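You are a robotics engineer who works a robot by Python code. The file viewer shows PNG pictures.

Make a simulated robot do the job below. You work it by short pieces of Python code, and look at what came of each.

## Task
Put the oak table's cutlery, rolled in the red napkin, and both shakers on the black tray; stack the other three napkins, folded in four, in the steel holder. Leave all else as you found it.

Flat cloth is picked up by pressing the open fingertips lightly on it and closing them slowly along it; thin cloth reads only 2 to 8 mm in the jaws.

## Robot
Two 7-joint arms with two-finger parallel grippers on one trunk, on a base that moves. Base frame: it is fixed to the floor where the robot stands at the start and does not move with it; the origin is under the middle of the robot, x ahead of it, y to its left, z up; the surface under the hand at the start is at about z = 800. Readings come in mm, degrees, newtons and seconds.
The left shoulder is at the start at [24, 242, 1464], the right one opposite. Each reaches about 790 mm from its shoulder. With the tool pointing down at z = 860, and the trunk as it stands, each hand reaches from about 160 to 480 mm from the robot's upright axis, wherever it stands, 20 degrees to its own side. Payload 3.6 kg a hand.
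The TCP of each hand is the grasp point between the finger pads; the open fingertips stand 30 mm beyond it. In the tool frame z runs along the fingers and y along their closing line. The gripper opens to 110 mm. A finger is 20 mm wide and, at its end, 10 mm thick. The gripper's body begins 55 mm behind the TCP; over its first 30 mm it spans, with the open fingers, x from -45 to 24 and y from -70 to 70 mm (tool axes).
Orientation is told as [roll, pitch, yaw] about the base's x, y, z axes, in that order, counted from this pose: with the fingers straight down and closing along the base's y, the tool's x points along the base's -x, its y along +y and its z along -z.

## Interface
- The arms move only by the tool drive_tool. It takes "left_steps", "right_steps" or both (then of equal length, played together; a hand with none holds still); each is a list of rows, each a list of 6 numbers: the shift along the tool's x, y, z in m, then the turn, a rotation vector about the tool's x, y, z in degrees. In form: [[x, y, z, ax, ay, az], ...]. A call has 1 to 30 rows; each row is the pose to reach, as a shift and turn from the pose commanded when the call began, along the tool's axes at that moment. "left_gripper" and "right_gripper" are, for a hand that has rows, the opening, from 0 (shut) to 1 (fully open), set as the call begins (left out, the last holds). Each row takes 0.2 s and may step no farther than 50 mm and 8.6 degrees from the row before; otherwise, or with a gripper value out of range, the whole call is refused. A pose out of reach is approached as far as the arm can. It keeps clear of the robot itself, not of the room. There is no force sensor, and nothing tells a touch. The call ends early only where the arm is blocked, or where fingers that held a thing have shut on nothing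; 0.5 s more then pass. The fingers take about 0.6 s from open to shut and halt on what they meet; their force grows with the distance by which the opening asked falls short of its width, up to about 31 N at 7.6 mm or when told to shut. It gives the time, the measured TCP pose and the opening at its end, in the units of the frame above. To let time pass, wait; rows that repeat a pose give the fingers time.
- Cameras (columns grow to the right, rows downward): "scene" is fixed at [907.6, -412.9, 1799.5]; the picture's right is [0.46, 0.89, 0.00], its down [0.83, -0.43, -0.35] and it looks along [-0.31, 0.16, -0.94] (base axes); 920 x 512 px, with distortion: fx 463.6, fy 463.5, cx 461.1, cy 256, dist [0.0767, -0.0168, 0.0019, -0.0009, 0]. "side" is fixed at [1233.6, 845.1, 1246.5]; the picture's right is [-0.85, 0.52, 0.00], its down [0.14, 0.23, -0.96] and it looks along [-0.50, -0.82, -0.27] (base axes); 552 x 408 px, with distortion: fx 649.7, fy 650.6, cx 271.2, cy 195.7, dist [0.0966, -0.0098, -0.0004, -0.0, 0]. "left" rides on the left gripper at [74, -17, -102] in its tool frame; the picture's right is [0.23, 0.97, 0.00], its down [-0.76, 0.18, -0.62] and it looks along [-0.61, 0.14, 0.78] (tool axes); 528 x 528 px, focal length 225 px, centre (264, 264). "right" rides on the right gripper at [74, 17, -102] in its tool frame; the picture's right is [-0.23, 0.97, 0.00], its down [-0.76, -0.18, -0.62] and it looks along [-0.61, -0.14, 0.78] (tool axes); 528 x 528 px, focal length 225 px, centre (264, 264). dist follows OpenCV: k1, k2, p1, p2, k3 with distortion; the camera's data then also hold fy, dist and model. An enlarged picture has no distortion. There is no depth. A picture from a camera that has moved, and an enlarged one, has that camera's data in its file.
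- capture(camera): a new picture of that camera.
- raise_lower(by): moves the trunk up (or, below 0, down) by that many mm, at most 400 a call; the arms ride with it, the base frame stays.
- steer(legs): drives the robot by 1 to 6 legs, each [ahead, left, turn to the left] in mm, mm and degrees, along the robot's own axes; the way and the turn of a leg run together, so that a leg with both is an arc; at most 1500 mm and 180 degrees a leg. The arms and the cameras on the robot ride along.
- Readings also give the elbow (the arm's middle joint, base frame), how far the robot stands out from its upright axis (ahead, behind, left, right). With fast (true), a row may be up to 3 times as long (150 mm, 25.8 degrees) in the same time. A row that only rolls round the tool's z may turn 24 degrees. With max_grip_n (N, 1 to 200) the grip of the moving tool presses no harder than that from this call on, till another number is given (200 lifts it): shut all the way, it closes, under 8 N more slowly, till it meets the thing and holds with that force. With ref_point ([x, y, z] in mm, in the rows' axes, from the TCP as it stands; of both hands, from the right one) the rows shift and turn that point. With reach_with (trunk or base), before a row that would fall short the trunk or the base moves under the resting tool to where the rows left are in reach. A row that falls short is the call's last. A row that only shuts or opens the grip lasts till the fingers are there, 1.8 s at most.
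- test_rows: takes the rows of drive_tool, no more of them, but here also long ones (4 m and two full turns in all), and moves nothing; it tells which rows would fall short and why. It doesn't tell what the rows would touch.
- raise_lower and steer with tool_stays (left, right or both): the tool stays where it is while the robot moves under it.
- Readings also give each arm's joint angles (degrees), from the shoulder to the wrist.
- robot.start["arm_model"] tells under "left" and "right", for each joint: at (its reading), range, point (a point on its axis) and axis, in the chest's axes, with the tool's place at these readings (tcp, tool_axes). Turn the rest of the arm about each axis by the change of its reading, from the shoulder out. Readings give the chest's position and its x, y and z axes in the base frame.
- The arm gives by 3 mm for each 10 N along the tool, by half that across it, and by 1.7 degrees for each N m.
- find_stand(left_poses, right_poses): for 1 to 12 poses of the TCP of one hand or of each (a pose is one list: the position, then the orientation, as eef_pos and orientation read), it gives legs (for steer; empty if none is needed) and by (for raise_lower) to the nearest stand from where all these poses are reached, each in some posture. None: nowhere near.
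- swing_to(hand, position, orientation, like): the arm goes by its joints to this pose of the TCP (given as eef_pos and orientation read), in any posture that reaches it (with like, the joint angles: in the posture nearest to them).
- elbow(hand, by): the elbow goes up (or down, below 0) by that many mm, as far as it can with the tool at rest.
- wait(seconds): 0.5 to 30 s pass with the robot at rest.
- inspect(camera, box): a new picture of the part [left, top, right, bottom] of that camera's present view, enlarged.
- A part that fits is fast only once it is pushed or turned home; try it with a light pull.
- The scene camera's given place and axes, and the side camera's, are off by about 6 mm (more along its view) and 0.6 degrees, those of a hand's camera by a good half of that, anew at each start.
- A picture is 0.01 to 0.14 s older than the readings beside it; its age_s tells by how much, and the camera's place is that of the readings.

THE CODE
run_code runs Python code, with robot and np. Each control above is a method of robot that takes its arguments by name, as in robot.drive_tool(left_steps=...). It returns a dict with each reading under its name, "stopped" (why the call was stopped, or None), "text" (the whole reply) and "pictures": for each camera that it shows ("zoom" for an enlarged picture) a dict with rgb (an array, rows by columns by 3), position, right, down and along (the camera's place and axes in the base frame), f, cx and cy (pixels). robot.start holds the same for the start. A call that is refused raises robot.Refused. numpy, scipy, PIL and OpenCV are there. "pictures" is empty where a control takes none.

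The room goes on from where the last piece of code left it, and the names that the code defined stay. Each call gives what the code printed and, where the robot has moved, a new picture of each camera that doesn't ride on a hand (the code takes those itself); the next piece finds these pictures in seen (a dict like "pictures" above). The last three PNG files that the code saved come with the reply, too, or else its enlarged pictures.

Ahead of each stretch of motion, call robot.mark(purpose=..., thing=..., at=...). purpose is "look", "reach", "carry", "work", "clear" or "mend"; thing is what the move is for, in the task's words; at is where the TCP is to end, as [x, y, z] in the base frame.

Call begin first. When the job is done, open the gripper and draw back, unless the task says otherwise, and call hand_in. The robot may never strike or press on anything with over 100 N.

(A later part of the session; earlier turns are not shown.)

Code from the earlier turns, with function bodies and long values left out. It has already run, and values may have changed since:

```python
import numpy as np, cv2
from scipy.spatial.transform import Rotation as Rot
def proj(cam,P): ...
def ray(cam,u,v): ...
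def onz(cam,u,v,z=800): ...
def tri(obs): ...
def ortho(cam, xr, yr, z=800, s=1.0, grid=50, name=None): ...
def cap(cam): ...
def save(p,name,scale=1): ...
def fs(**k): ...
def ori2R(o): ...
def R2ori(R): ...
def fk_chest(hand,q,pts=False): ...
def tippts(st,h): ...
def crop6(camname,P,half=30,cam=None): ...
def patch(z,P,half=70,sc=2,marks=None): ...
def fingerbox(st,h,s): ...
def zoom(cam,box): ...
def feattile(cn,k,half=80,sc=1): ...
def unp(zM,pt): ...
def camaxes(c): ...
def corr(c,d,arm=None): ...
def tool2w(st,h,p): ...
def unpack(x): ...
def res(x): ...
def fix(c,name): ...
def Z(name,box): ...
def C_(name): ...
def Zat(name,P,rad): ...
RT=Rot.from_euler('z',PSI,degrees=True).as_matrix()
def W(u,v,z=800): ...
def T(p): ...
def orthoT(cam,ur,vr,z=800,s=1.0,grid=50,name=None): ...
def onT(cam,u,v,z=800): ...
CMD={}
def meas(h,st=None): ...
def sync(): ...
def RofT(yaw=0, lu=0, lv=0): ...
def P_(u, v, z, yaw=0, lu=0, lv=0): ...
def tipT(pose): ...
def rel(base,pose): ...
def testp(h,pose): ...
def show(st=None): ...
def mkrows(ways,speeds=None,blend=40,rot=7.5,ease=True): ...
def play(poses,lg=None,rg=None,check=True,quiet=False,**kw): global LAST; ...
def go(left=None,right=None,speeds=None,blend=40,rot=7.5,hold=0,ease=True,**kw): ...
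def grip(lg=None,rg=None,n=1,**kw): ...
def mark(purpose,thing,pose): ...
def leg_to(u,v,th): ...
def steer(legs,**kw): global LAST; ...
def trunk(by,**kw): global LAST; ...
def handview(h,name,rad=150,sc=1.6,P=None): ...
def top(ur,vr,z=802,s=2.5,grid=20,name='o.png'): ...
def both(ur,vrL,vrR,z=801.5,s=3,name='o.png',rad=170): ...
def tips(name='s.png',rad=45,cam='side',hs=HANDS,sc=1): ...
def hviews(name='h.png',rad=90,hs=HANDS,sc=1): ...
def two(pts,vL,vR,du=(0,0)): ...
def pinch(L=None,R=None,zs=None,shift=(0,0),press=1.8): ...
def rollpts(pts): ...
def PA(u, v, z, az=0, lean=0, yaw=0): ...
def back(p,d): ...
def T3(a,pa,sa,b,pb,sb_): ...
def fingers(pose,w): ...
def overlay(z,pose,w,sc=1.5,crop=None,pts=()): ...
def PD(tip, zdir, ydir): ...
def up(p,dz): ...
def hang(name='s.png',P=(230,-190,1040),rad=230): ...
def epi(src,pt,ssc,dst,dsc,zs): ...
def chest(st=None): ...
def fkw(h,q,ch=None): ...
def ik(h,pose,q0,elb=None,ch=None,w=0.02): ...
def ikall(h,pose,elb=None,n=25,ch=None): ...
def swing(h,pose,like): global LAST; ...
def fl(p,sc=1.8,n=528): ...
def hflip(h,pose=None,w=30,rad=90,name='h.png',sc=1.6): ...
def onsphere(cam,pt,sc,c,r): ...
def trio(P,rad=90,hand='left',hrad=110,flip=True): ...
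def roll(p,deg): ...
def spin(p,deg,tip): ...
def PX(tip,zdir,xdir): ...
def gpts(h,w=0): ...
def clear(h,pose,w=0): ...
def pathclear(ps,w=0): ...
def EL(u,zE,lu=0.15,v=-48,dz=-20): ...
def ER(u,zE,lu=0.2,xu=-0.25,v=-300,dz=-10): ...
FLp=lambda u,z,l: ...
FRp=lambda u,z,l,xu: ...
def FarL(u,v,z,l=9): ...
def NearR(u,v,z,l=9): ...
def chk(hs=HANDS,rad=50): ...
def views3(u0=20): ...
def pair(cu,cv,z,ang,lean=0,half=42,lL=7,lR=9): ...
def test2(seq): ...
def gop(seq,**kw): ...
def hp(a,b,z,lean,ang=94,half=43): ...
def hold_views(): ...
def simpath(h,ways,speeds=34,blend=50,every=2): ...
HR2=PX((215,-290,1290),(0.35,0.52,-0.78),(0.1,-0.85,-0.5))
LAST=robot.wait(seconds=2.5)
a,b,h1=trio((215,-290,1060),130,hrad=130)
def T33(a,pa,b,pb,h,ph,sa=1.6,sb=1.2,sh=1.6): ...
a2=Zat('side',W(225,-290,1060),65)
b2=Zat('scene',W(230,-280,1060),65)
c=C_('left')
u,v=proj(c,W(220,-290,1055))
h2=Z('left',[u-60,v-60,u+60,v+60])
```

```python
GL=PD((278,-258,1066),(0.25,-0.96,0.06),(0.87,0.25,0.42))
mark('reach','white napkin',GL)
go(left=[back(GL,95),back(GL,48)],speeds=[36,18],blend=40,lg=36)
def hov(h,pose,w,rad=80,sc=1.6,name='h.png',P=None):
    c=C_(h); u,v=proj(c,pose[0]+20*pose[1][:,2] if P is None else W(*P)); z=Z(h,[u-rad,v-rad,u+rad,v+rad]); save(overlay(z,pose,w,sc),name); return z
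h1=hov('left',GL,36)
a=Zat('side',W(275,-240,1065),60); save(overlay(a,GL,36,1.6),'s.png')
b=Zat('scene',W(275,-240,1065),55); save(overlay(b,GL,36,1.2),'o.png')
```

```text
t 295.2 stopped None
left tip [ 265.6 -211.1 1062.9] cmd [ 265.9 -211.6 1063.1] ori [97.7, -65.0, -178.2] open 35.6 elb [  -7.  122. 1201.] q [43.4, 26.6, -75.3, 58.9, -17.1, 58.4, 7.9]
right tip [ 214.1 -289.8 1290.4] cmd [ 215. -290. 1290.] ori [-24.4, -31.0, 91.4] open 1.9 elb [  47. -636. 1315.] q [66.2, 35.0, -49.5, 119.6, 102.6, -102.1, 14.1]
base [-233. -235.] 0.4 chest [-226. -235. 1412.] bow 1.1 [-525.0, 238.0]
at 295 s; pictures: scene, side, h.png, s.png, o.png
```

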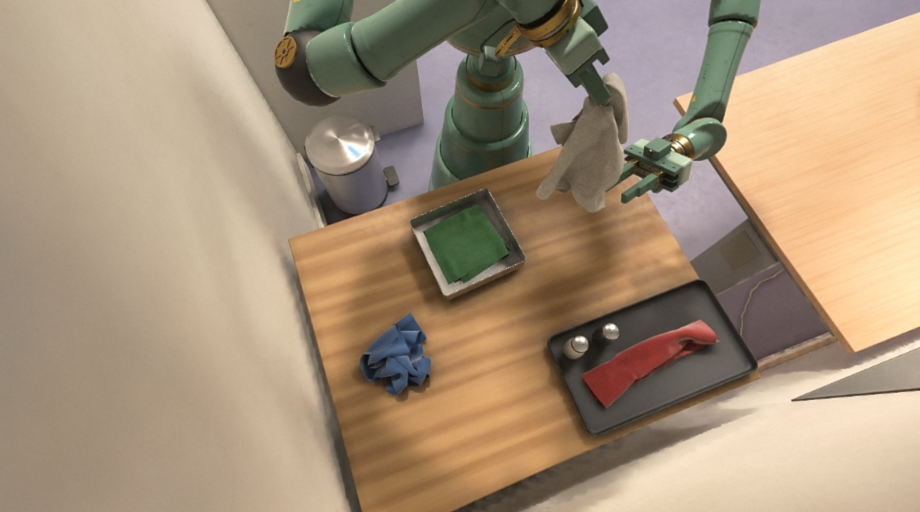

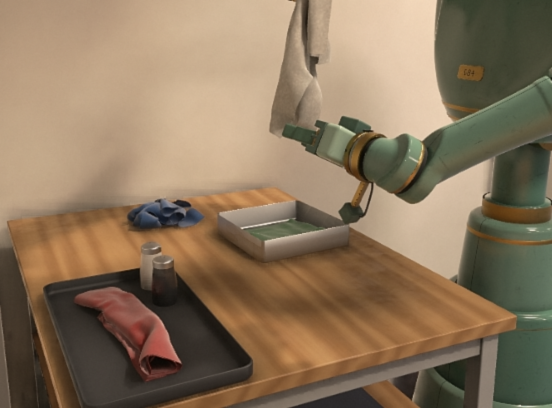

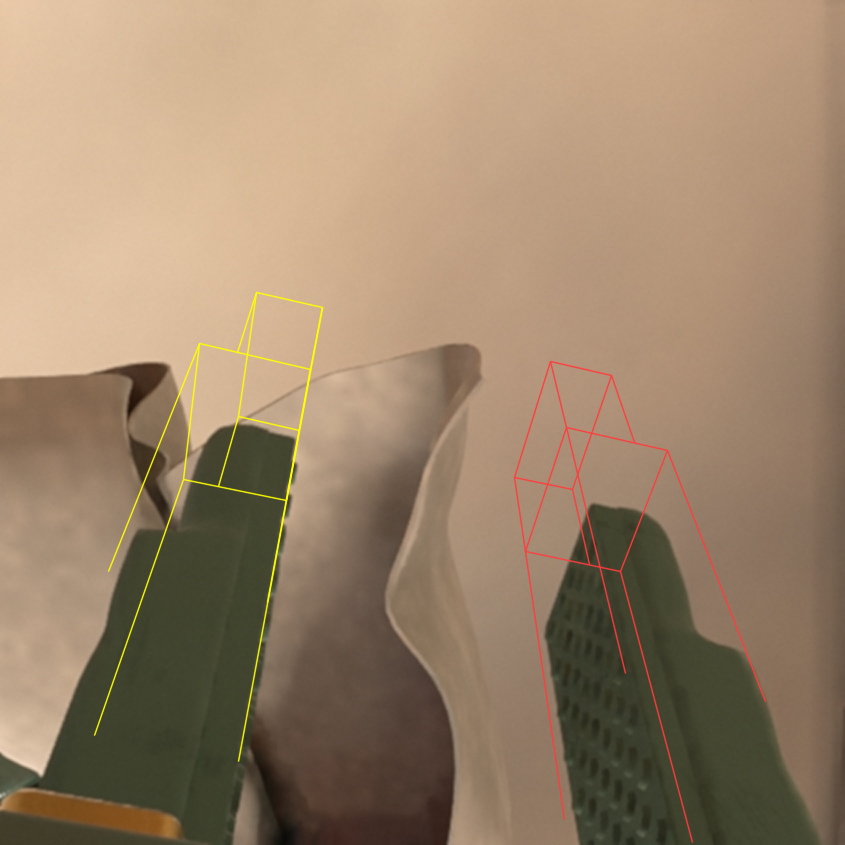

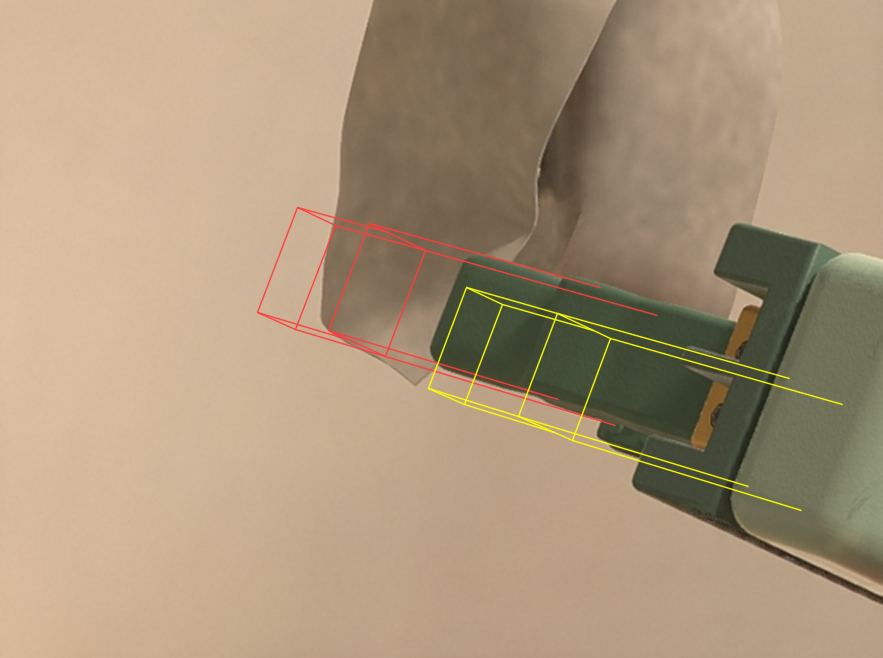

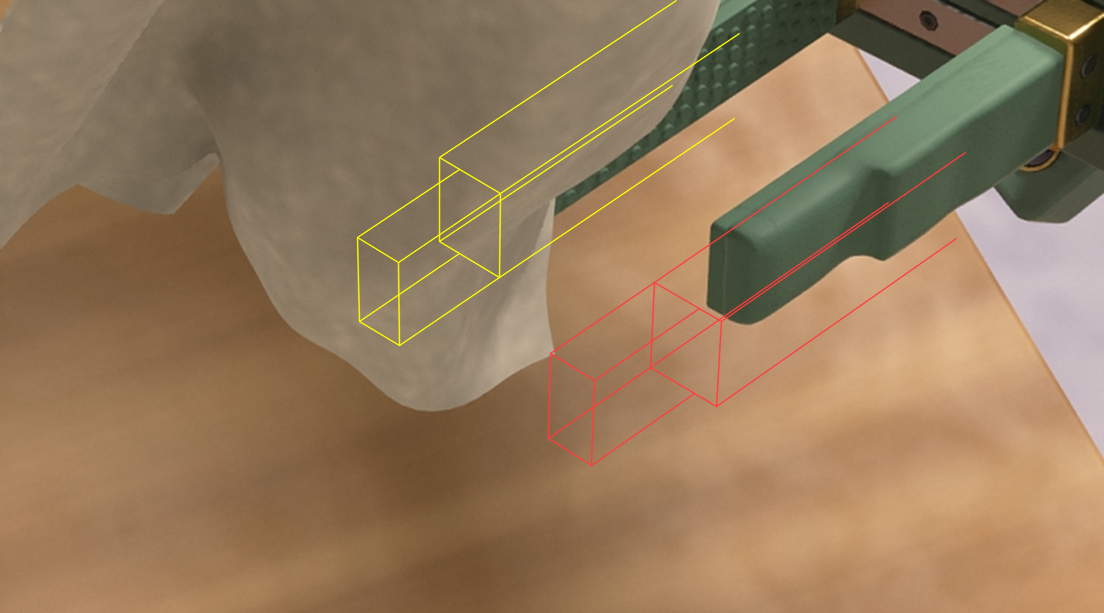

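```python
GL=PD((279.5,-259,1066),(0.25,-0.96,0.06),(0.87,0.25,0.42))
go(left=[GL],speeds=14,quiet=True)
a1=Z('left',[190,150,330,290])['rgb']
grip(lg=0)
b1=Z('left',[190,150,330,290])['rgb']; save(np.hstack([a1,b1]),'h.png',1.3)
b=Zat('scene',W(275,-250,1068),45); save(b,'o.png',1.1)
a=Zat('side',W(275,-240,1075),60); save(a,'s.png',1.4)
```

```text
t 297.3 stopped None
left tip [ 279.  -258.8 1066. ] cmd [ 279.5 -259.  1066. ] ori [97.6, -64.9, -178.2] open 1.9 elb [   9.   84. 1198.] q [45.1, 19.3, -75.4, 53.6, -17.2, 55.7, 9.2]
right tip [ 214.1 -290.  1290.4] cmd [ 215. -290. 1290.] ori [-24.4, -30.9, 91.4] open 1.9 elb [  47. -636. 1315.] q [66.2, 35.0, -49.5, 119.6, 102.6, -102.1, 14.1]
base [-233. -235.] 0.4 chest [-226. -235. 1412.] bow 1.1 [-525.0, 238.0]
at 298 s; pictures: scene, side, h.png, o.png, s.png
```

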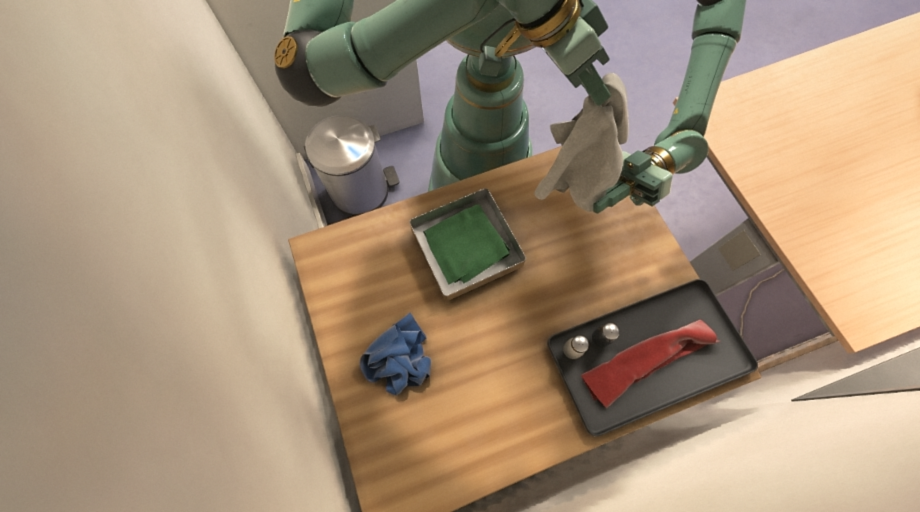

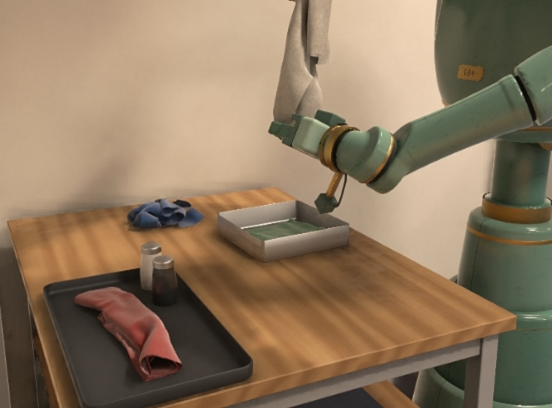

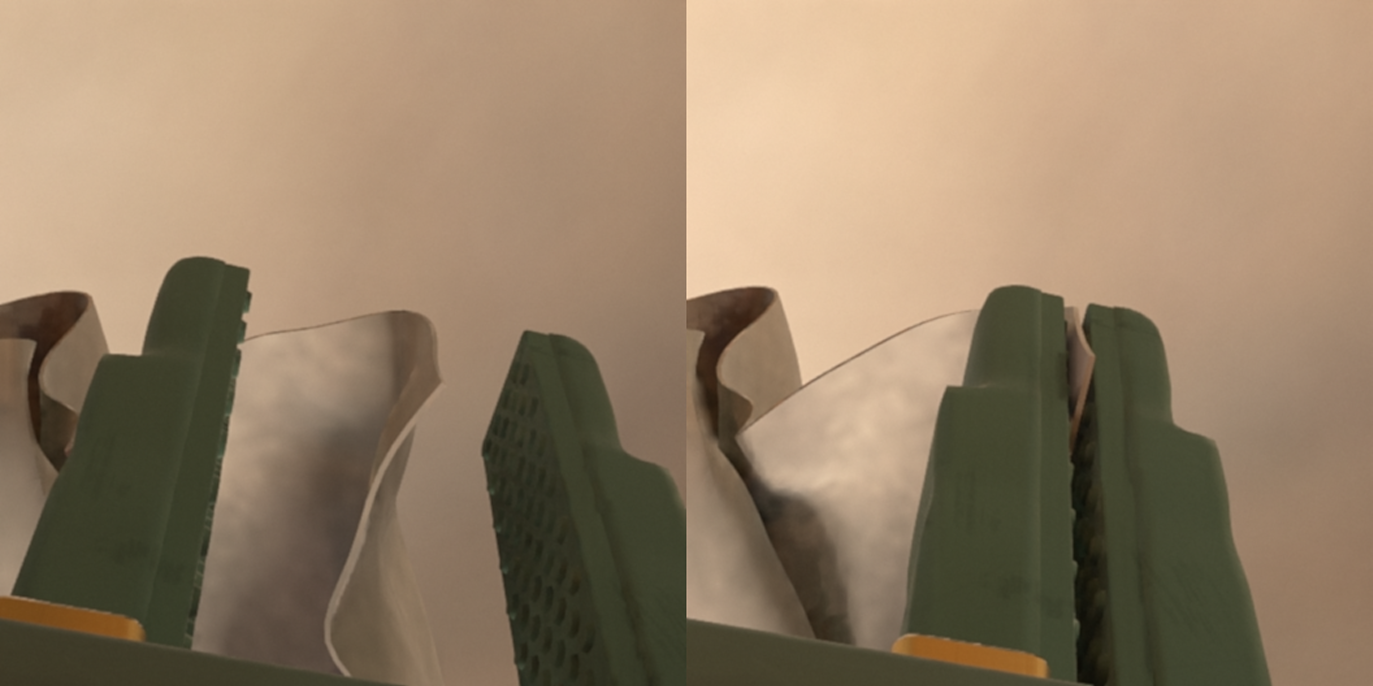

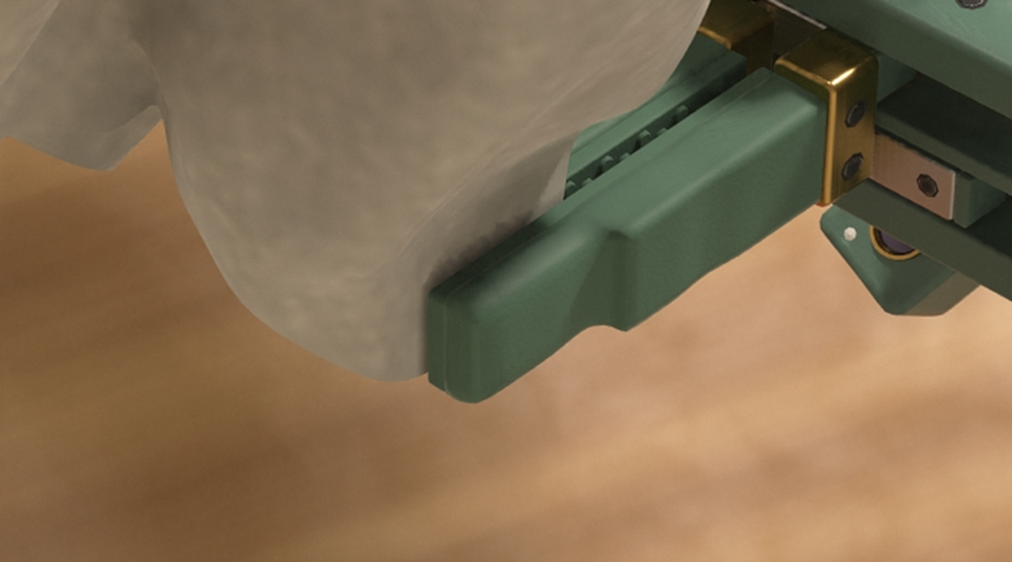

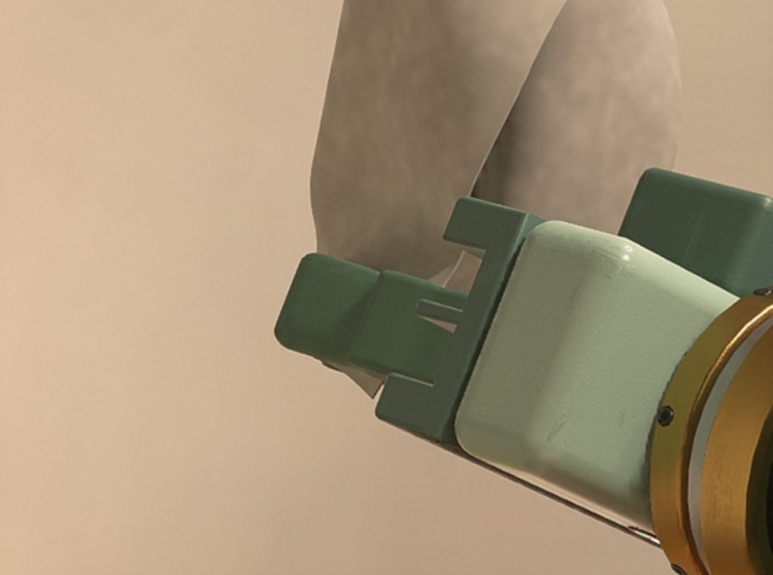

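```python
def jpath(h,pose,like,n,q0=None):
    q0=np.array(LAST[h+'_joint angles']) if q0 is None else q0
    q1,e,el=ik(h,pose,np.array(like,float)); print(h,'target',q1,e,el)
    t0,R0,_=fkw(h,q0); dp=CMD[h][0]-t0; dR=Rot.from_matrix(R0.T@CMD[h][1]).as_rotvec()
    out=[]
    for s in np.linspace(0,1,n+1)[1:]:
        t,R,P=fkw(h,q0+(q1-q0)*s); out.append((t+dp*(1-s),R@Rot.from_rotvec(dp*0+dR*(1-s)).as_matrix()))
    return out
HLp=PX((205,-185,1272),(0.2,-0.22,-0.95),(0,1,0))
wl=jpath('left',HLp,[65,35,-55,100,90,-100,10],8)
for p in wl: print(tipT(p).round(),(RT.T@p[1][:,2]).round(2),(RT.T@p[1][:,0]).round(2))
ps=simpath('left',wl,34,20,every=2)
```

```text
left target [  84.8   27.1  -69.2  107.8  119.  -115.    24.4] 0.0 [  82.  126. 1389.]
[ 350. -258. 1118.] [ 0.47 -0.88  0.04] [ 0.38  0.17 -0.91]
[ 398. -252. 1160.] [ 0.63 -0.78 -0.04] [ 0.26  0.26 -0.93]
[ 418. -248. 1189.] [ 0.7  -0.69 -0.18] [ 0.09  0.33 -0.94]
[ 409. -248. 1207.] [ 0.68 -0.64 -0.36] [-0.09  0.42 -0.9 ]
[ 373. -249. 1220.] [ 0.58 -0.59 -0.56] [-0.21  0.55 -0.81]
[ 319. -243. 1233.] [ 0.43 -0.52 -0.73] [-0.25  0.71 -0.65]
[ 258. -221. 1250.] [ 0.29 -0.4  -0.87] [-0.16  0.88 -0.45]
[ 205. -185. 1272.] [ 0.2  -0.22 -0.95] [ 0.05  0.98 -0.22]
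[ 292. -259. 1075.] 0.0 [  10.   85. 1200.] [ 45.5  19.3 -74.2  54.5 -15.8  52.5  10.4]
[ 347. -258. 1116.] 0.0 [  19.   86. 1209.] [ 47.4  19.5 -69.3  59.9  -9.9  35.3  16.6]
[ 396. -252. 1159.] 0.0 [  35.   92. 1231.] [ 52.6  20.6 -69.2  67.4  -1.6  12.3  28.6]
[ 415. -248. 1193.] 0.0 [  66.  108. 1295.] [ 67.4  23.9 -83.2  76.3  18.  -11.1  42.3]
[ 392. -249. 1213.] 0.0 [  87.  114. 1386.] [  87.6   24.8 -102.7   84.4   47.2  -22.4   43.8]
[ 346. -246. 1226.] 0.0 [  85.  110. 1457.] [ 102.3   23.9 -113.5   91.2   79.6  -29.2   28.8]
[ 296. -235. 1239.] 0.0 [  76.  115. 1489.] [ 108.8   24.9 -113.2   97.   101.1  -43.    16.3]
[ 250. -215. 1253.] 0.0 [  66.  119. 1517.] [ 114.6   25.7 -113.   102.2  114.1  -55.9    9.5]
[ 212. -190. 1269.] 0.0 [  53.  123. 1543.] [ 120.3   26.3 -113.3  106.9  122.7  -66.9    4.2]
[ 205. -185. 1272.] 0.0 [  50.  122. 1548.] [ 121.5   26.3 -113.4  107.8  124.3  -69.1    3.3]
at 298 s; pictures: none, as the robot has not moved
```

```python
for mid in [PX((285,-215,1130),(0.72,-0.58,-0.36),(0,0.5,-0.86)),PX((270,-200,1130),(0.8,-0.5,-0.3),(0,0.5,-0.86))]:
    print('---'); ps=simpath('left',[mid,HLp],30,30,every=2)
```

```text
---
[ 280. -256. 1071.] 0.0 [   3.   99. 1198.] [ 44.3  22.  -74.5  59.9 -15.   48.   12.2]
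[ 283. -243. 1092.] 0.0 [ -15.  145. 1206.] [ 42.5  31.1 -72.7  83.   -5.7  15.3  24.3]
[ 284. -228. 1113.] 0.0 [ -19.  166. 1218.] [ 43.6  35.4 -72.5  98.9   4.8 -14.9  33.5]
[ 277. -214. 1144.] 0.0 [   5.  178. 1257.] [ 53.9  38.2 -77.3 111.3  26.4 -43.5  37.1]
[ 258. -207. 1178.] 0.0 [  35.  185. 1322.] [ 70.3  39.7 -83.9 116.   54.9 -55.7  28.5]
[ 238. -200. 1212.] 0.0 [  54.  177. 1378.] [ 83.6  38.  -86.6 115.9  81.2 -68.3  21. ]
[ 219. -192. 1247.] 0.0 [  67.  158. 1430.] [ 94.9  33.8 -88.3 112.1 104.5 -82.2  16.5]
[ 205. -185. 1272.] 0.0 [  72.  139. 1466.] [102.2  29.9 -90.1 107.8 119.3 -92.2  14.8]
---
[ 279. -256. 1070.] 0.0 [   1.   99. 1196.] [ 43.8  22.1 -74.1  60.1 -14.9  48.1  11.5]
[ 277. -239. 1090.] 0.0 [ -30.  145. 1193.] [ 38.2  30.9 -68.5  83.9  -5.9  15.8  20.1]
[ 275. -221. 1109.] 0.0 [ -54.  160. 1185.] [ 32.5  33.8 -62.1 100.4   0.5 -13.7  27.2]
[ 267. -203. 1136.] 0.0 [ -48.  166. 1193.] [ 34.4  35.1 -61.1 114.1  14.1 -45.5  32.4]
[ 252. -199. 1169.] 0.0 [  -6.  180. 1244.] [ 48.8  38.1 -65.7 120.3  42.5 -63.7  27.5]
[ 238. -196. 1200.] 0.0 [  29.  177. 1295.] [ 62.7  37.7 -68.3 120.6  68.8 -77.8  23.4]
[ 223. -192. 1232.] 0.0 [  58.  163. 1349.] [ 75.9  34.6 -71.1 116.6  92.8 -91.5  21.7]
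[ 208. -186. 1265.] 0.0 [  77.  139. 1404.] [  88.3   29.8  -75.2  109.5  114.5 -104.3   21. ]
[ 205. -185. 1272.] 0.0 [  80.  133. 1415.] [  90.6   28.7  -76.2  107.8  118.7 -106.8   20.9]
at 298 s; pictures: none, as the robot has not moved
```

```python
wl=[PX((272,-203,1130),(0.78,-0.52,-0.32),(0,0.5,-0.86)),HLp]
wr=[PX((215,-355,1255),(0.38,0.55,-0.74),(0.08,-0.82,-0.55)),PX((212,-368,1142),(0.45,0.66,-0.6),(0,-0.65,-0.75))]
ps=mkrows(dict(left=wl,right=wr),30,30,7.5)
print([int(np.linalg.norm(tipT(a)-tipT(b))) for a,b in zip(ps['left'],ps['right'])])
mark('work','white napkin',HLp)
if play(ps):
    RPw=PX((150,-385,1015),(0.5,0.82,-0.25),(0,0,-1))
    mark('clear','white napkin',RPw)
    grip(rg=36,quiet=True)
    go(right=[PX((185,-410,1125),(0.47,0.72,-0.5),(0,-0.5,-0.85)),RPw],speeds=[24,30],blend=25)
    LAST=robot.wait(seconds=3)
    a,b,h1=trio((205,-195,1030),170,hand='right',hrad=140)
```

```text
[229, 219, 211, 205, 201, 199, 193, 181, 171, 165, 166, 171, 182, 197, 216, 224]
t 301.4 stopped None
left tip [ 204.9 -185.5 1272.3] cmd [ 205. -185. 1272.] ori [12.2, -12.5, -98.3] open 1.9 elb [  77.  136. 1432.] q [94.2, 29.3, -80.5, 107.9, 118.7, -102.2, 19.4]
right tip [ 211.2 -367.6 1142.1] cmd [ 212. -368. 1142.] ori [-26.5, -47.9, 83.7] open 1.9 elb [-105. -694. 1210.] q [20.9, 47.0, -30.3, 121.0, 81.0, -63.8, -17.7]
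base [-233. -235.] 0.4 chest [-226. -235. 1412.] bow 1.1 [-525.0, 238.0]
t 304.3 stopped None
left tip [ 205.  -185.6 1272.4] cmd [ 205. -185. 1272.] ori [12.2, -12.5, -98.2] open 1.9 elb [  77.  136. 1431.] q [94.2, 29.4, -80.5, 108.0, 118.7, -102.2, 19.5]
right tip [ 148.9 -384.8 1015.2] cmd [ 150. -385. 1015.] ori [0.1, -75.7, 52.7] open 35.9 elb [-231. -644. 1148.] q [-10.6, 33.9, -15.1, 100.6, 120.8, -45.2, -77.4]
base [-233. -235.] 0.4 chest [-226. -235. 1412.] bow 1.1 [-525.0, 238.0]
at 308 s; pictures: scene, side, s.png, o.png, h.png
```

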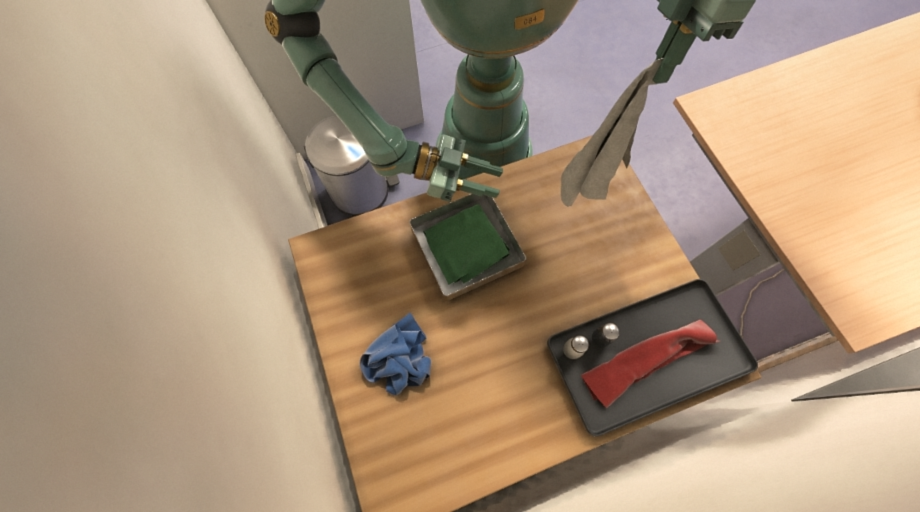

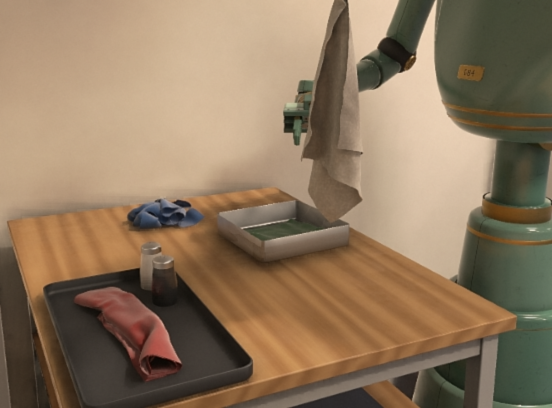

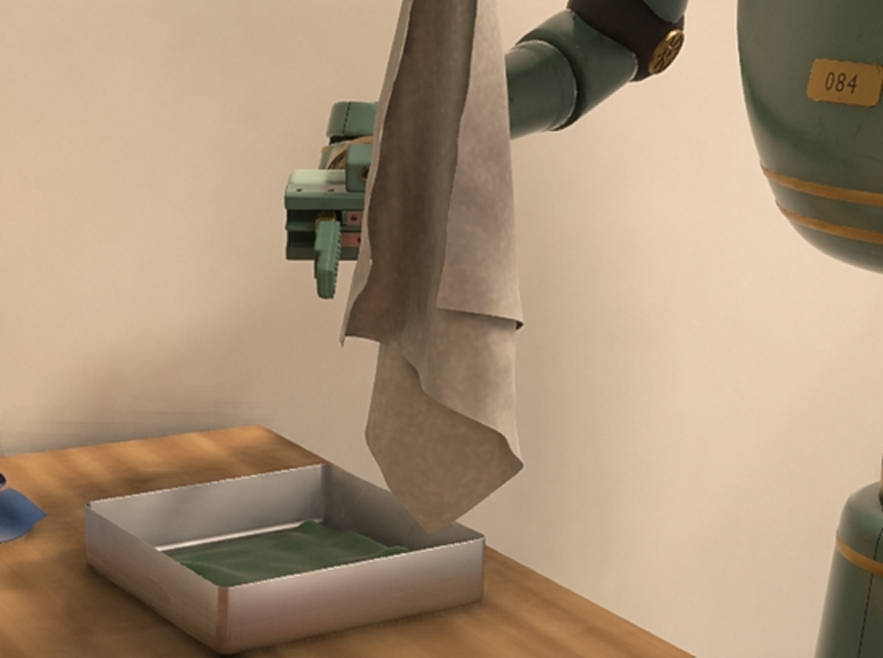

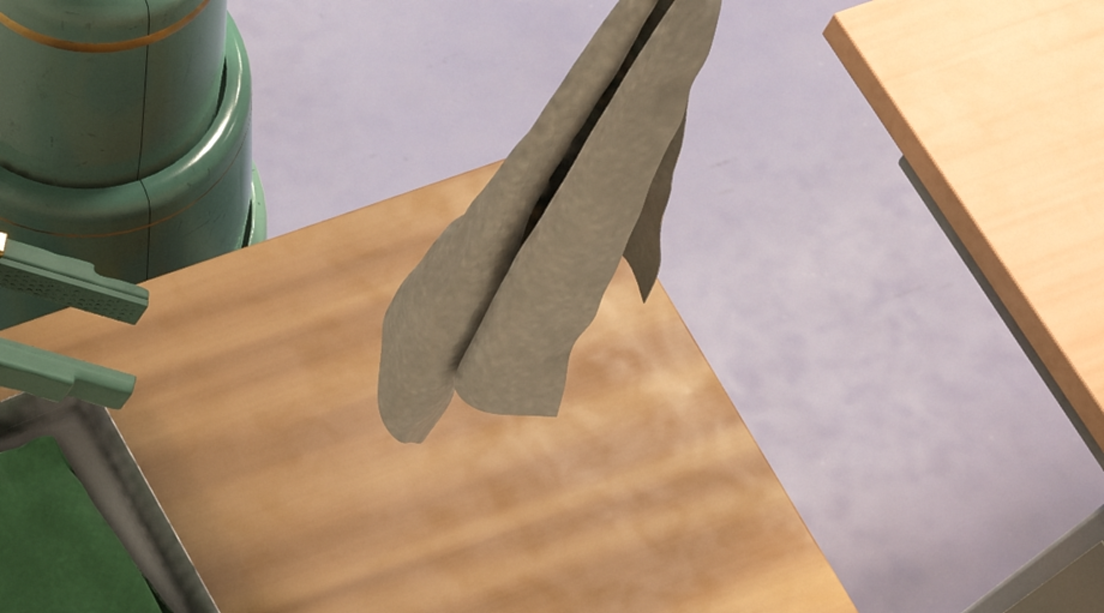

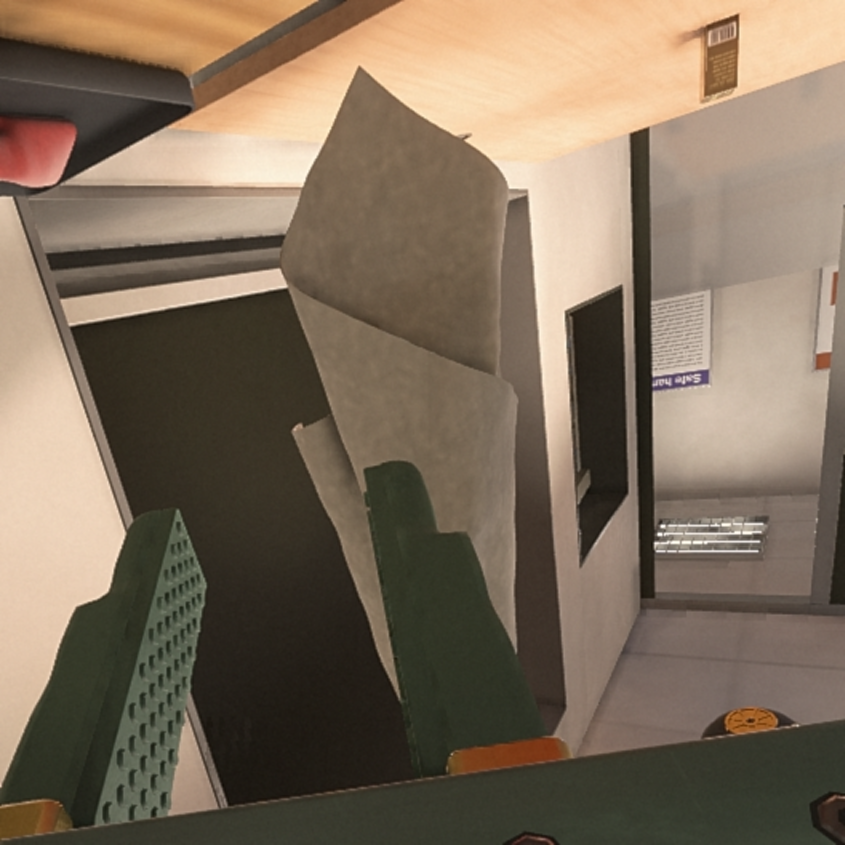

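```python
print('S1',T3(a,(342,346),1.6,b,(557,415),1.2),'S2',T3(a,(437,308),1.6,b,(645,302),1.2))
print('S1 low',epi(b,(470,408),1.2,a,1.6,[990,1000,1010,1020]),epi(b,(510,414),1.2,a,1.6,[1000,1010,1020]))
print('S2 low',epi(b,(625,258),1.2,a,1.6,[1000,1010,1020,1030]))
print('bottom',T3(a,(430,533),1.6,h1,(360,67),1.6))
m=meas('left'); tp=m[0]+30*m[1][:,2]
b2=Zat('scene',tp-np.array([0,0,40]),60); save(b2,'o.png',1.3)
h2=handview('left','h.png',rad=110,sc=1.6)
a2=Z('side',[290,0,400,110]); save(a2,'s.png',1.6)
```

```text
S1 (array([ 253.5, -215.7, 1020.9]), 0.0) S2 (array([ 226.8, -165.4, 1048. ]), 0.5)
S1 low [(990, [224.0, -237.0], [371.0, 389.0]), (1000, [228.0, -242.0], [361.0, 370.0]), (1010, [231.0, -246.0], [351.0, 350.0]), (1020, [235.0, -251.0], [340.0, 331.0])] [(1000, [237.0, -225.0], [359.0, 378.0]), (1010, [241.0, -230.0], [349.0, 358.0]), (1020, [245.0, -235.0], [338.0, 339.0])]
S2 low [(1000, [181.0, -133.0], [548.0, 405.0]), (1010, [185.0, -139.0], [534.0, 384.0]), (1020, [190.0, -145.0], [521.0, 363.0]), (1030, [194.0, -151.0], [507.0, 342.0])]
bottom (array([ 190.6, -231.3,  905.4]), 1.7)
at 308 s; pictures: o.png, h.png, s.png
```

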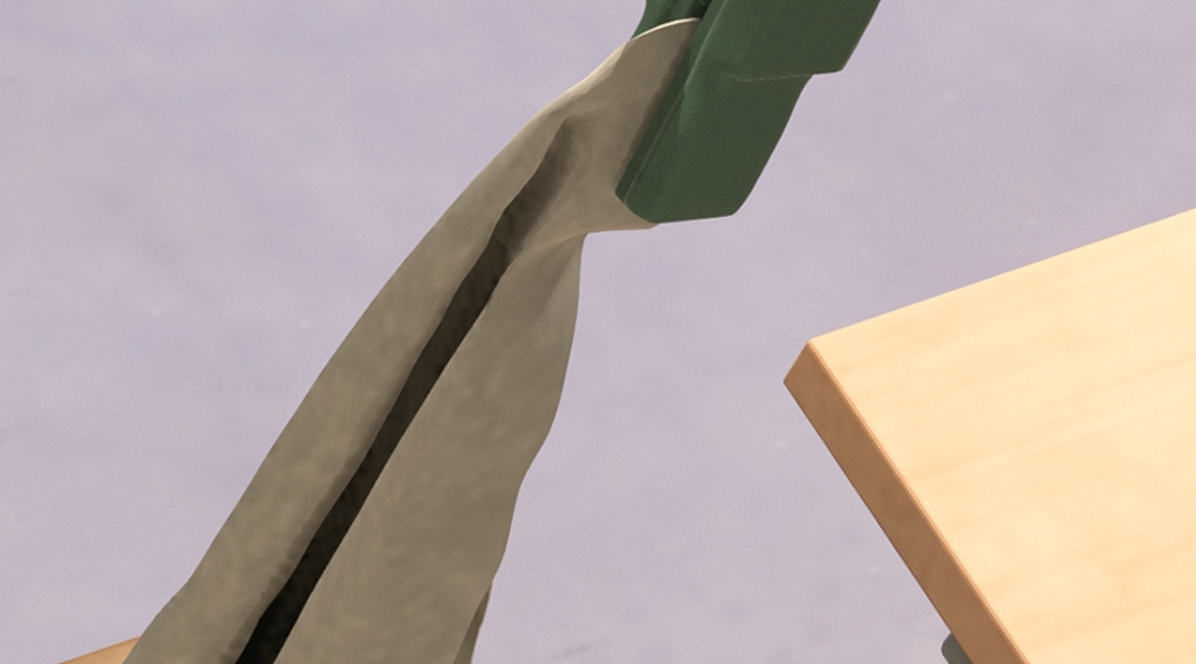

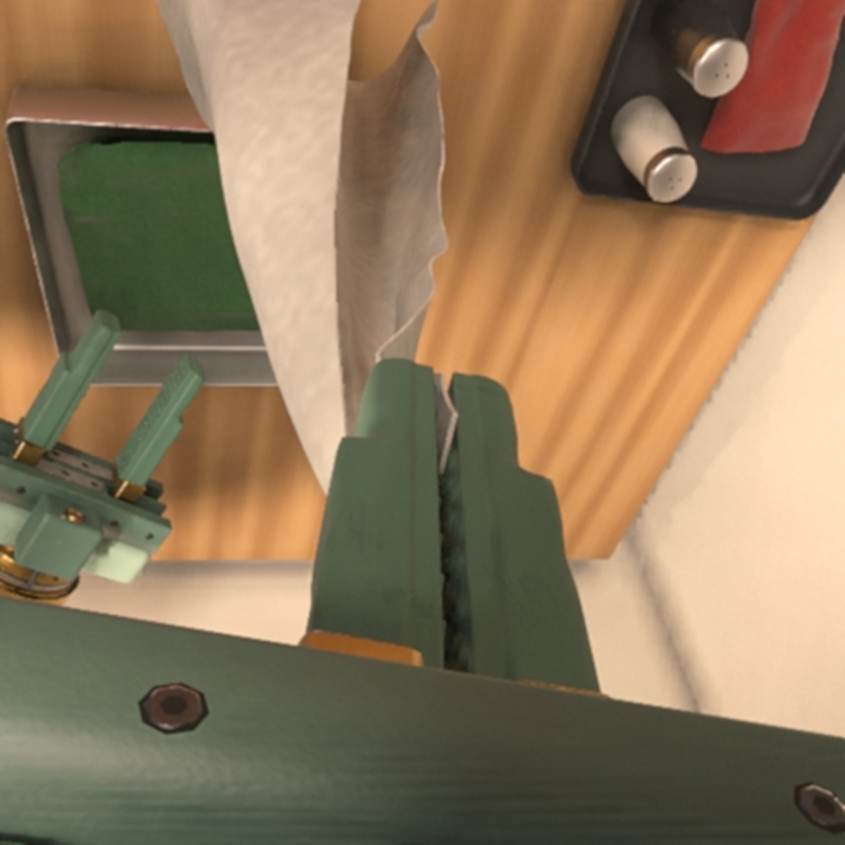

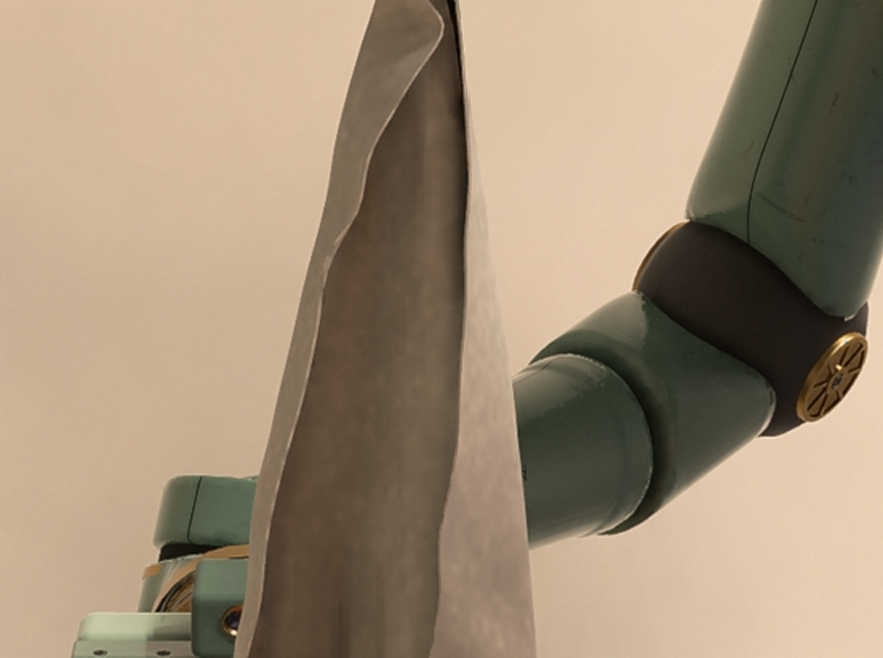

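```python
def azp(tip,th,zd): return PX(tip,zd,(np.cos(np.radians(th)),np.sin(np.radians(th)),0))
S_a=azp((200,-185,1272),15,(0.15,-0.2,-0.96)); S_b=azp((195,-185,1272),-60,(0.15,-0.25,-0.95))
ps=simpath('left',[S_a,S_b],30,30,every=4)
q=np.array(LAST['left_joint angles'])
for p in ps['left']: q,e,el=ik('left',p,q)
def LH(u,z,rollu=0,pitch=30,v=-45,fw=0.2):
    zd=np.array([fw,-np.cos(np.radians(pitch)),-np.sin(np.radians(pitch))])
    return PX((u,v,z),zd,(-np.sin(np.radians(rollu)),0,np.cos(np.radians(rollu))))
prev=S_b
from scipy.spatial.transform import Slerp
def interp(p0,p1,n):
    sl=Slerp([0,1],Rot.from_matrix([p0[1],p1[1]])); return [(p0[0]+(p1[0]-p0[0])*s,sl(s).as_matrix()) for s in np.linspace(0,1,n+1)[1:]]
def chain(h,q,p0,poses,n=8):
    for p in poses:
        em=0
        for x in interp(p0,p,n): q,e,el=ik(h,x,q); em=max(em,e)
        print(tipT(p).round(),em,el,q); p0=p
    return q
chain('left',q,S_b,[LH(200,1150,0,40),LH(30,1090,0,35),LH(130,1000,-20,35),LH(262,920,-20,35),LH(135,890,30,35),LH(80,817,50,35),LH(75,870,45,45,v=0),FarL(165,-170,910)])
```

```text
[ 205. -185. 1272.] 0.0 [  78.  136. 1429.] [  93.7   29.3  -79.9  107.7  118.9 -102.8   15.8]
[ 203. -185. 1272.] 0.0 [  80.  131. 1414.] [  90.2   28.3  -75.5  106.9  120.5 -108.1  -12.4]
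[ 201. -185. 1272.] 0.0 [  83.  125. 1400.] [  87.    26.9  -71.4  106.1  122.4 -114.3  -39.5]
[ 199. -185. 1272.] 0.0 [  83.  120. 1380.] [  82.7   25.9  -66.1  106.9  122.5 -119.9  -66.6]
[ 197. -185. 1272.] 0.0 [  82.  116. 1358.] [  77.8   24.7  -60.3  107.8  122.8 -125.5  -93.9]
[ 195. -185. 1272.] 0.0 [  80.  109. 1340.] [  74.1   23.2  -55.7  108.1  124.3 -131.2 -116.7]
[ 200.  -45. 1150.] 0 [ -71.   38. 1131.] [  21.9    4.    17.6  107.9  127.3 -159.9 -170. ]
[  30.  -45. 1090.] 21.6 [-239.   26. 1100.] [  -9.4    1.    26.9  132.   142.2 -162.  -170. ]
[ 130.  -45. 1000.] 30.2 [-146.  -17. 1105.] [   7.8   -7.3   30.8  101.9  119.4 -162.  -170. ]
[262. -45. 920.] 118.5 [ -43.   -7. 1145.] [  28.5   -5.8   35.1   72.9  102.1 -162.  -170. ]
[135. -45. 890.] 222.3 [-139.   68. 1112.] [   8.6   11.6   -3.1  107.2  119.3 -162.  -170. ]
[ 80. -45. 817.] 298.5 [-146.   99. 1118.] [   8.3   19.9  -31.8  115.4  104.6 -162.  -170. ]
[ 75.   0. 870.] 292.4 [-146.  135. 1132.] [   8.6   26.9  -31.2  121.7  107.5 -162.  -170. ]
[ 165. -170.  910.] 210.1 [  41.   51. 1225.] [ 54.   13.3 -86.2  69.4  92.9 -93.2 -94.5]
at 308 s; pictures: none, as the robot has not moved
```

```python
for p in [LH(200,1150,0,40),LH(30,1090,0,40),LH(262,920,-20,40),LH(80,817,50,40)]:
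    print(tipT(p).round())
    for q0 in([40,40,-60,100,40,-40,-150],[40,40,-60,100,-100,40,0],[60,50,-90,100,0,-30,-150],[40,40,-60,100,140,-40,100],[40,40,-60,100,-40,40,-150]):
        print('   ',ik('left',p,np.array(q0,float),w=0.005))
```

```text
[ 200.  -45. 1150.]
    (array([ 112.2,   58.3, -145. ,  119.5,   60.5,   -0.1, -170. ]), 51.8, array([ -33.,  264., 1453.]))
    (array([ 44.3,  63.5, -54.2, 107.9, -89. ,  59.3, -67.4]), 0.0, array([ -86.,  276., 1306.]))
    (array([ 114.2,   56.7, -145. ,  107.9,  -19.1,   28.4, -102.8]), 0.0, array([ -29.,  259., 1462.]))
    (array([ 54.3,  65.9, -67.2, 107.9, 126. , -53.4, 140.3]), 0.0, array([ -80.,  281., 1329.]))
    (array([ 59.5,  66.6, -73.7, 107.9, -78.9,  50.8, -68.5]), 0.0, array([ -77.,  283., 1340.]))
[  30.  -45. 1090.]
    (array([  95.3,   78.9, -145. ,  136.8,   39.3,   -7.5, -170. ]), 25.2, array([-130.,  310., 1393.]))
    (array([ 26.2,  85. , -67.3, 133.8, -85.8,  24.9, -62.7]), 0.0, array([-176.,  316., 1367.]))
    (array([  63.3,   85.2, -106. ,  133.8,  -81.8,   21.1,  -63.8]), 0.0, array([-165.,  316., 1379.]))
    (array([ 29.6,  85.1, -70.9, 133.8, 106.9, -24.5, 129.7]), 0.0, array([-175.,  316., 1369.]))
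    (array([ 31. ,  85.2, -72.3, 133.8, -85.3,  24.4, -62.8]), 0.0, array([-174.,  316., 1369.]))
[262. -45. 920.]
    (array([  65.3,   33. , -123.2,   52.1,   -5.3,   46.5, -114.6]), 0.0, array([  32.,  158., 1277.]))
    (array([ 36.7,  32.3, -53.4,  52.1, -85. ,  62.7, -88.7]), 0.0, array([ -33.,  155., 1197.]))
    (array([  63.9,   33.7, -119.7,   52.1,   -9.7,   46.4, -112.3]), 0.0, array([  29.,  160., 1273.]))
    (array([ 43.3,  35.2, -70.5,  52.1, 142.7, -55.7, 118.7]), 0.0, array([ -19.,  165., 1217.]))
    (array([ 50.6,  36.4, -87.6,  52.1, -48.1,  50.4, -95.9]), 0.0, array([  -3.,  169., 1238.]))
[ 80. -45. 817.]
    (array([   4.8,   38.7,  -43.9,   74.3,  -90. ,   44.2, -170. ]), 15.5, array([-171.,  187., 1157.]))
    (array([  40.9,   43.4, -111. ,   68.4, -158.1,  -30.9,  -29.8]), 0.0, array([ -60.,  202., 1216.]))
    (array([   4.8,   38.7,  -43.9,   74.3,  -90. ,   44.2, -170. ]), 15.5, array([-171.,  187., 1157.]))
    (array([  7.9,  38.9, -48.6,  68.4, 127.4, -45.5,  20. ]), 0.0, array([-159.,  186., 1159.]))
    (array([   4.8,   38.7,  -43.8,   74.3,  -90. ,   44.2, -170. ]), 15.5, array([-171.,  187., 1157.]))
at 308 s; pictures: none, as the robot has not moved
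```

```python
H2a=PX((205,-180,1272),(0.25,-0.3,-0.92),(-1,0,0)); H2=PX((200,-175,1272),(0.3,-0.62,-0.72),(-0.1,-0.75,0.65))
q=np.array(LAST['left_joint angles'])
def NearL(u,v,z,l=9): return PX((u,v,z),(np.sin(np.radians(l)),0,-np.cos(np.radians(l))),(-1,0,0))
def FarR(u,v,z,l=9): return PX((u,v,z),(-np.sin(np.radians(l)),0,-np.cos(np.radians(l))),(1,0,0))
q=chain('left',q,CMD['left'],[H2a,H2,LH(200,1150,10,40),LH(30,1090,0,40),LH(130,1000,-10,40),LH(262,920,-10,40),LH(135,890,30,38),LH(80,817,50,35),LH(75,870,45,45,v=0),NearL(75,-170,910)])
seq=[H2a,H2,LH(200,1150,10,40),LH(30,1090,0,40),LH(130,1000,-10,40),LH(262,920,-10,40),LH(135,890,30,38),LH(80,817,50,35)]
print(robot.test_rows(left_steps=[rel(CMD['left'],p) for p in seq])['text'])
```

```text
[ 205. -180. 1272.] 0 [  61.  161. 1462.] [101.8  34.6 -90.7 112.5 113.6 -84.6 106.2]
[ 200. -175. 1272.] 0.1 [   6.  198. 1538.] [ 126.    41.7 -127.9  121.5  106.9  -26.6  170. ]
[ 200.  -45. 1150.] 0 [ -57.  282. 1398.] [  90.4   66.  -112.2  107.9  142.2  -37.7  109.9]
[  30.  -45. 1090.] 0 [-156.  315. 1388.] [  85.5   84.1 -129.2  133.8  111.   -18.4  124.1]
[ 130.  -45. 1000.] 0 [ -71.  276. 1326.] [  62.4   63.9 -108.   103.7  146.2  -21.8  104.1]
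[262. -45. 920.] 0 [   0.  169. 1242.] [ 52.1  36.4 -91.2  52.1 162.  -49.6  97.8]
[135. -45. 890.] 0 [ -93.  228. 1221.] [ 30.6  49.9 -76.7  77.6 147.  -36.3  43.3]
[ 80. -45. 817.] 0 [-135.  189. 1167.] [ 14.8  40.2 -61.9  61.9 151.2 -46.4   6.6]
[ 75.   0. 870.] 0 [-134.  256. 1236.] [ 21.8  57.7 -73.8  85.9 136.4 -29.4  23.5]
[  75. -170.  910.] 0 [  -8.  108. 1192.] [ 43.7  24.  -91.8 103.8  62.6 -96.6 114.8]
left hand would fall short: row 3, 4, 5, 6, 7, 8 (row 3: joint 6, 7 at its end (1 is at the shoulder); short by 39.0 mm and 2.0 degrees; another posture of the arm reaches the last pose; with reach_with the robot looks for a place from which the rows are in reach)
at 308 s; pictures: scene, side
```

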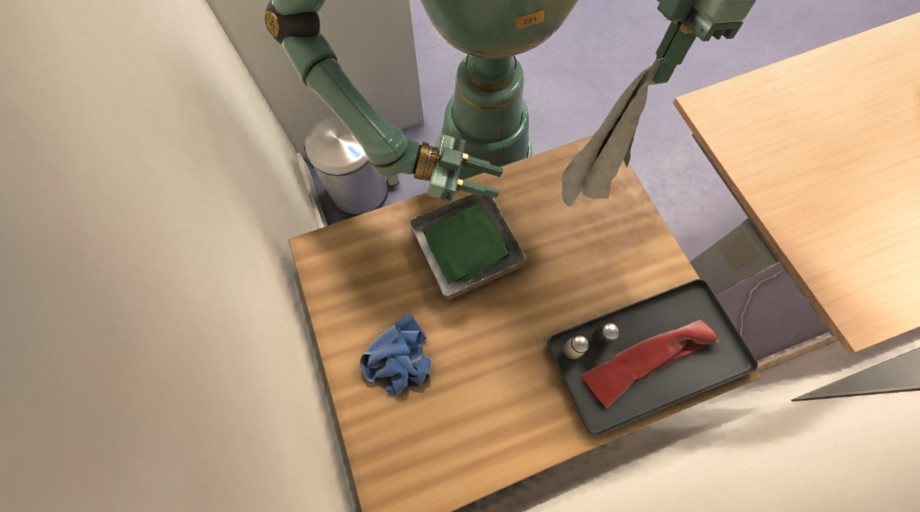

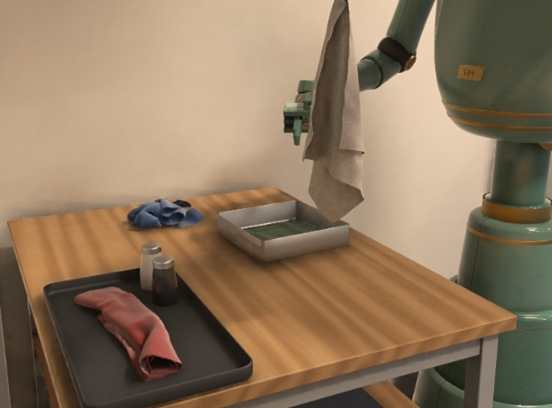

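```python
def relrows(h,poses):
    out=[];prev=np.zeros(3)
    for p in poses:
        r=np.array(rel(CMD[h],p)); v=r[3:]; n=np.linalg.norm(v)
        if n>1e-6:
            c=[v,v*(n-360)/n]; v=min(c,key=lambda x:np.linalg.norm(x-prev))
        prev=v; out.append([float(x) for x in np.r_[r[:3],v]])
    return out
for H2 in [LH(200,1262,10,42,v=-120),LH(200,1262,20,45,v=-150)]:
    q=np.array(LAST['left_joint angles'])
    H2a=PX((205,-160,1272),(0.22,-0.35,-0.9),(-1,0,0))
    seq=[H2a,H2,LH(200,1150,10,40),LH(30,1090,0,40),LH(130,1000,-10,40),LH(262,920,-10,40),LH(135,890,30,38),LH(80,817,50,35)]
    chain('left',q,CMD['left'],seq[:3])
    fine=[];p0=CMD['left']
    for p in seq: fine+=interp(p0,p,3); p0=p
    print(robot.test_rows(left_steps=relrows('left',fine))['text'])
```

```text
[ 205. -160. 1272.] 0 [  47.  185. 1451.] [ 99.8  39.7 -89.  113.3 115.4 -82.5 100.8]
[ 200. -120. 1262.] 0 [ -27.  263. 1415.] [ 92.6  60.  -92.7 116.5 123.9 -49.9 151.8]
[ 200.  -45. 1150.] 0 [ -68.  284. 1367.] [ 73.7  67.4 -91.4 107.9 133.2 -44.5 119.3]
every row is in reach
[ 205. -160. 1272.] 0 [  47.  185. 1451.] [ 99.8  39.7 -89.  113.3 115.4 -82.5 100.8]
[ 200. -150. 1262.] 0 [  -2.  244. 1416.] [ 92.5  54.3 -91.  116.9 116.6 -52.3 148.6]
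[ 200.  -45. 1150.] 0 [ -69.  284. 1364.] [ 72.4  67.4 -89.7 107.9 132.6 -45.1 119.9]
every row is in reach
at 308 s; pictures: scene, side
```

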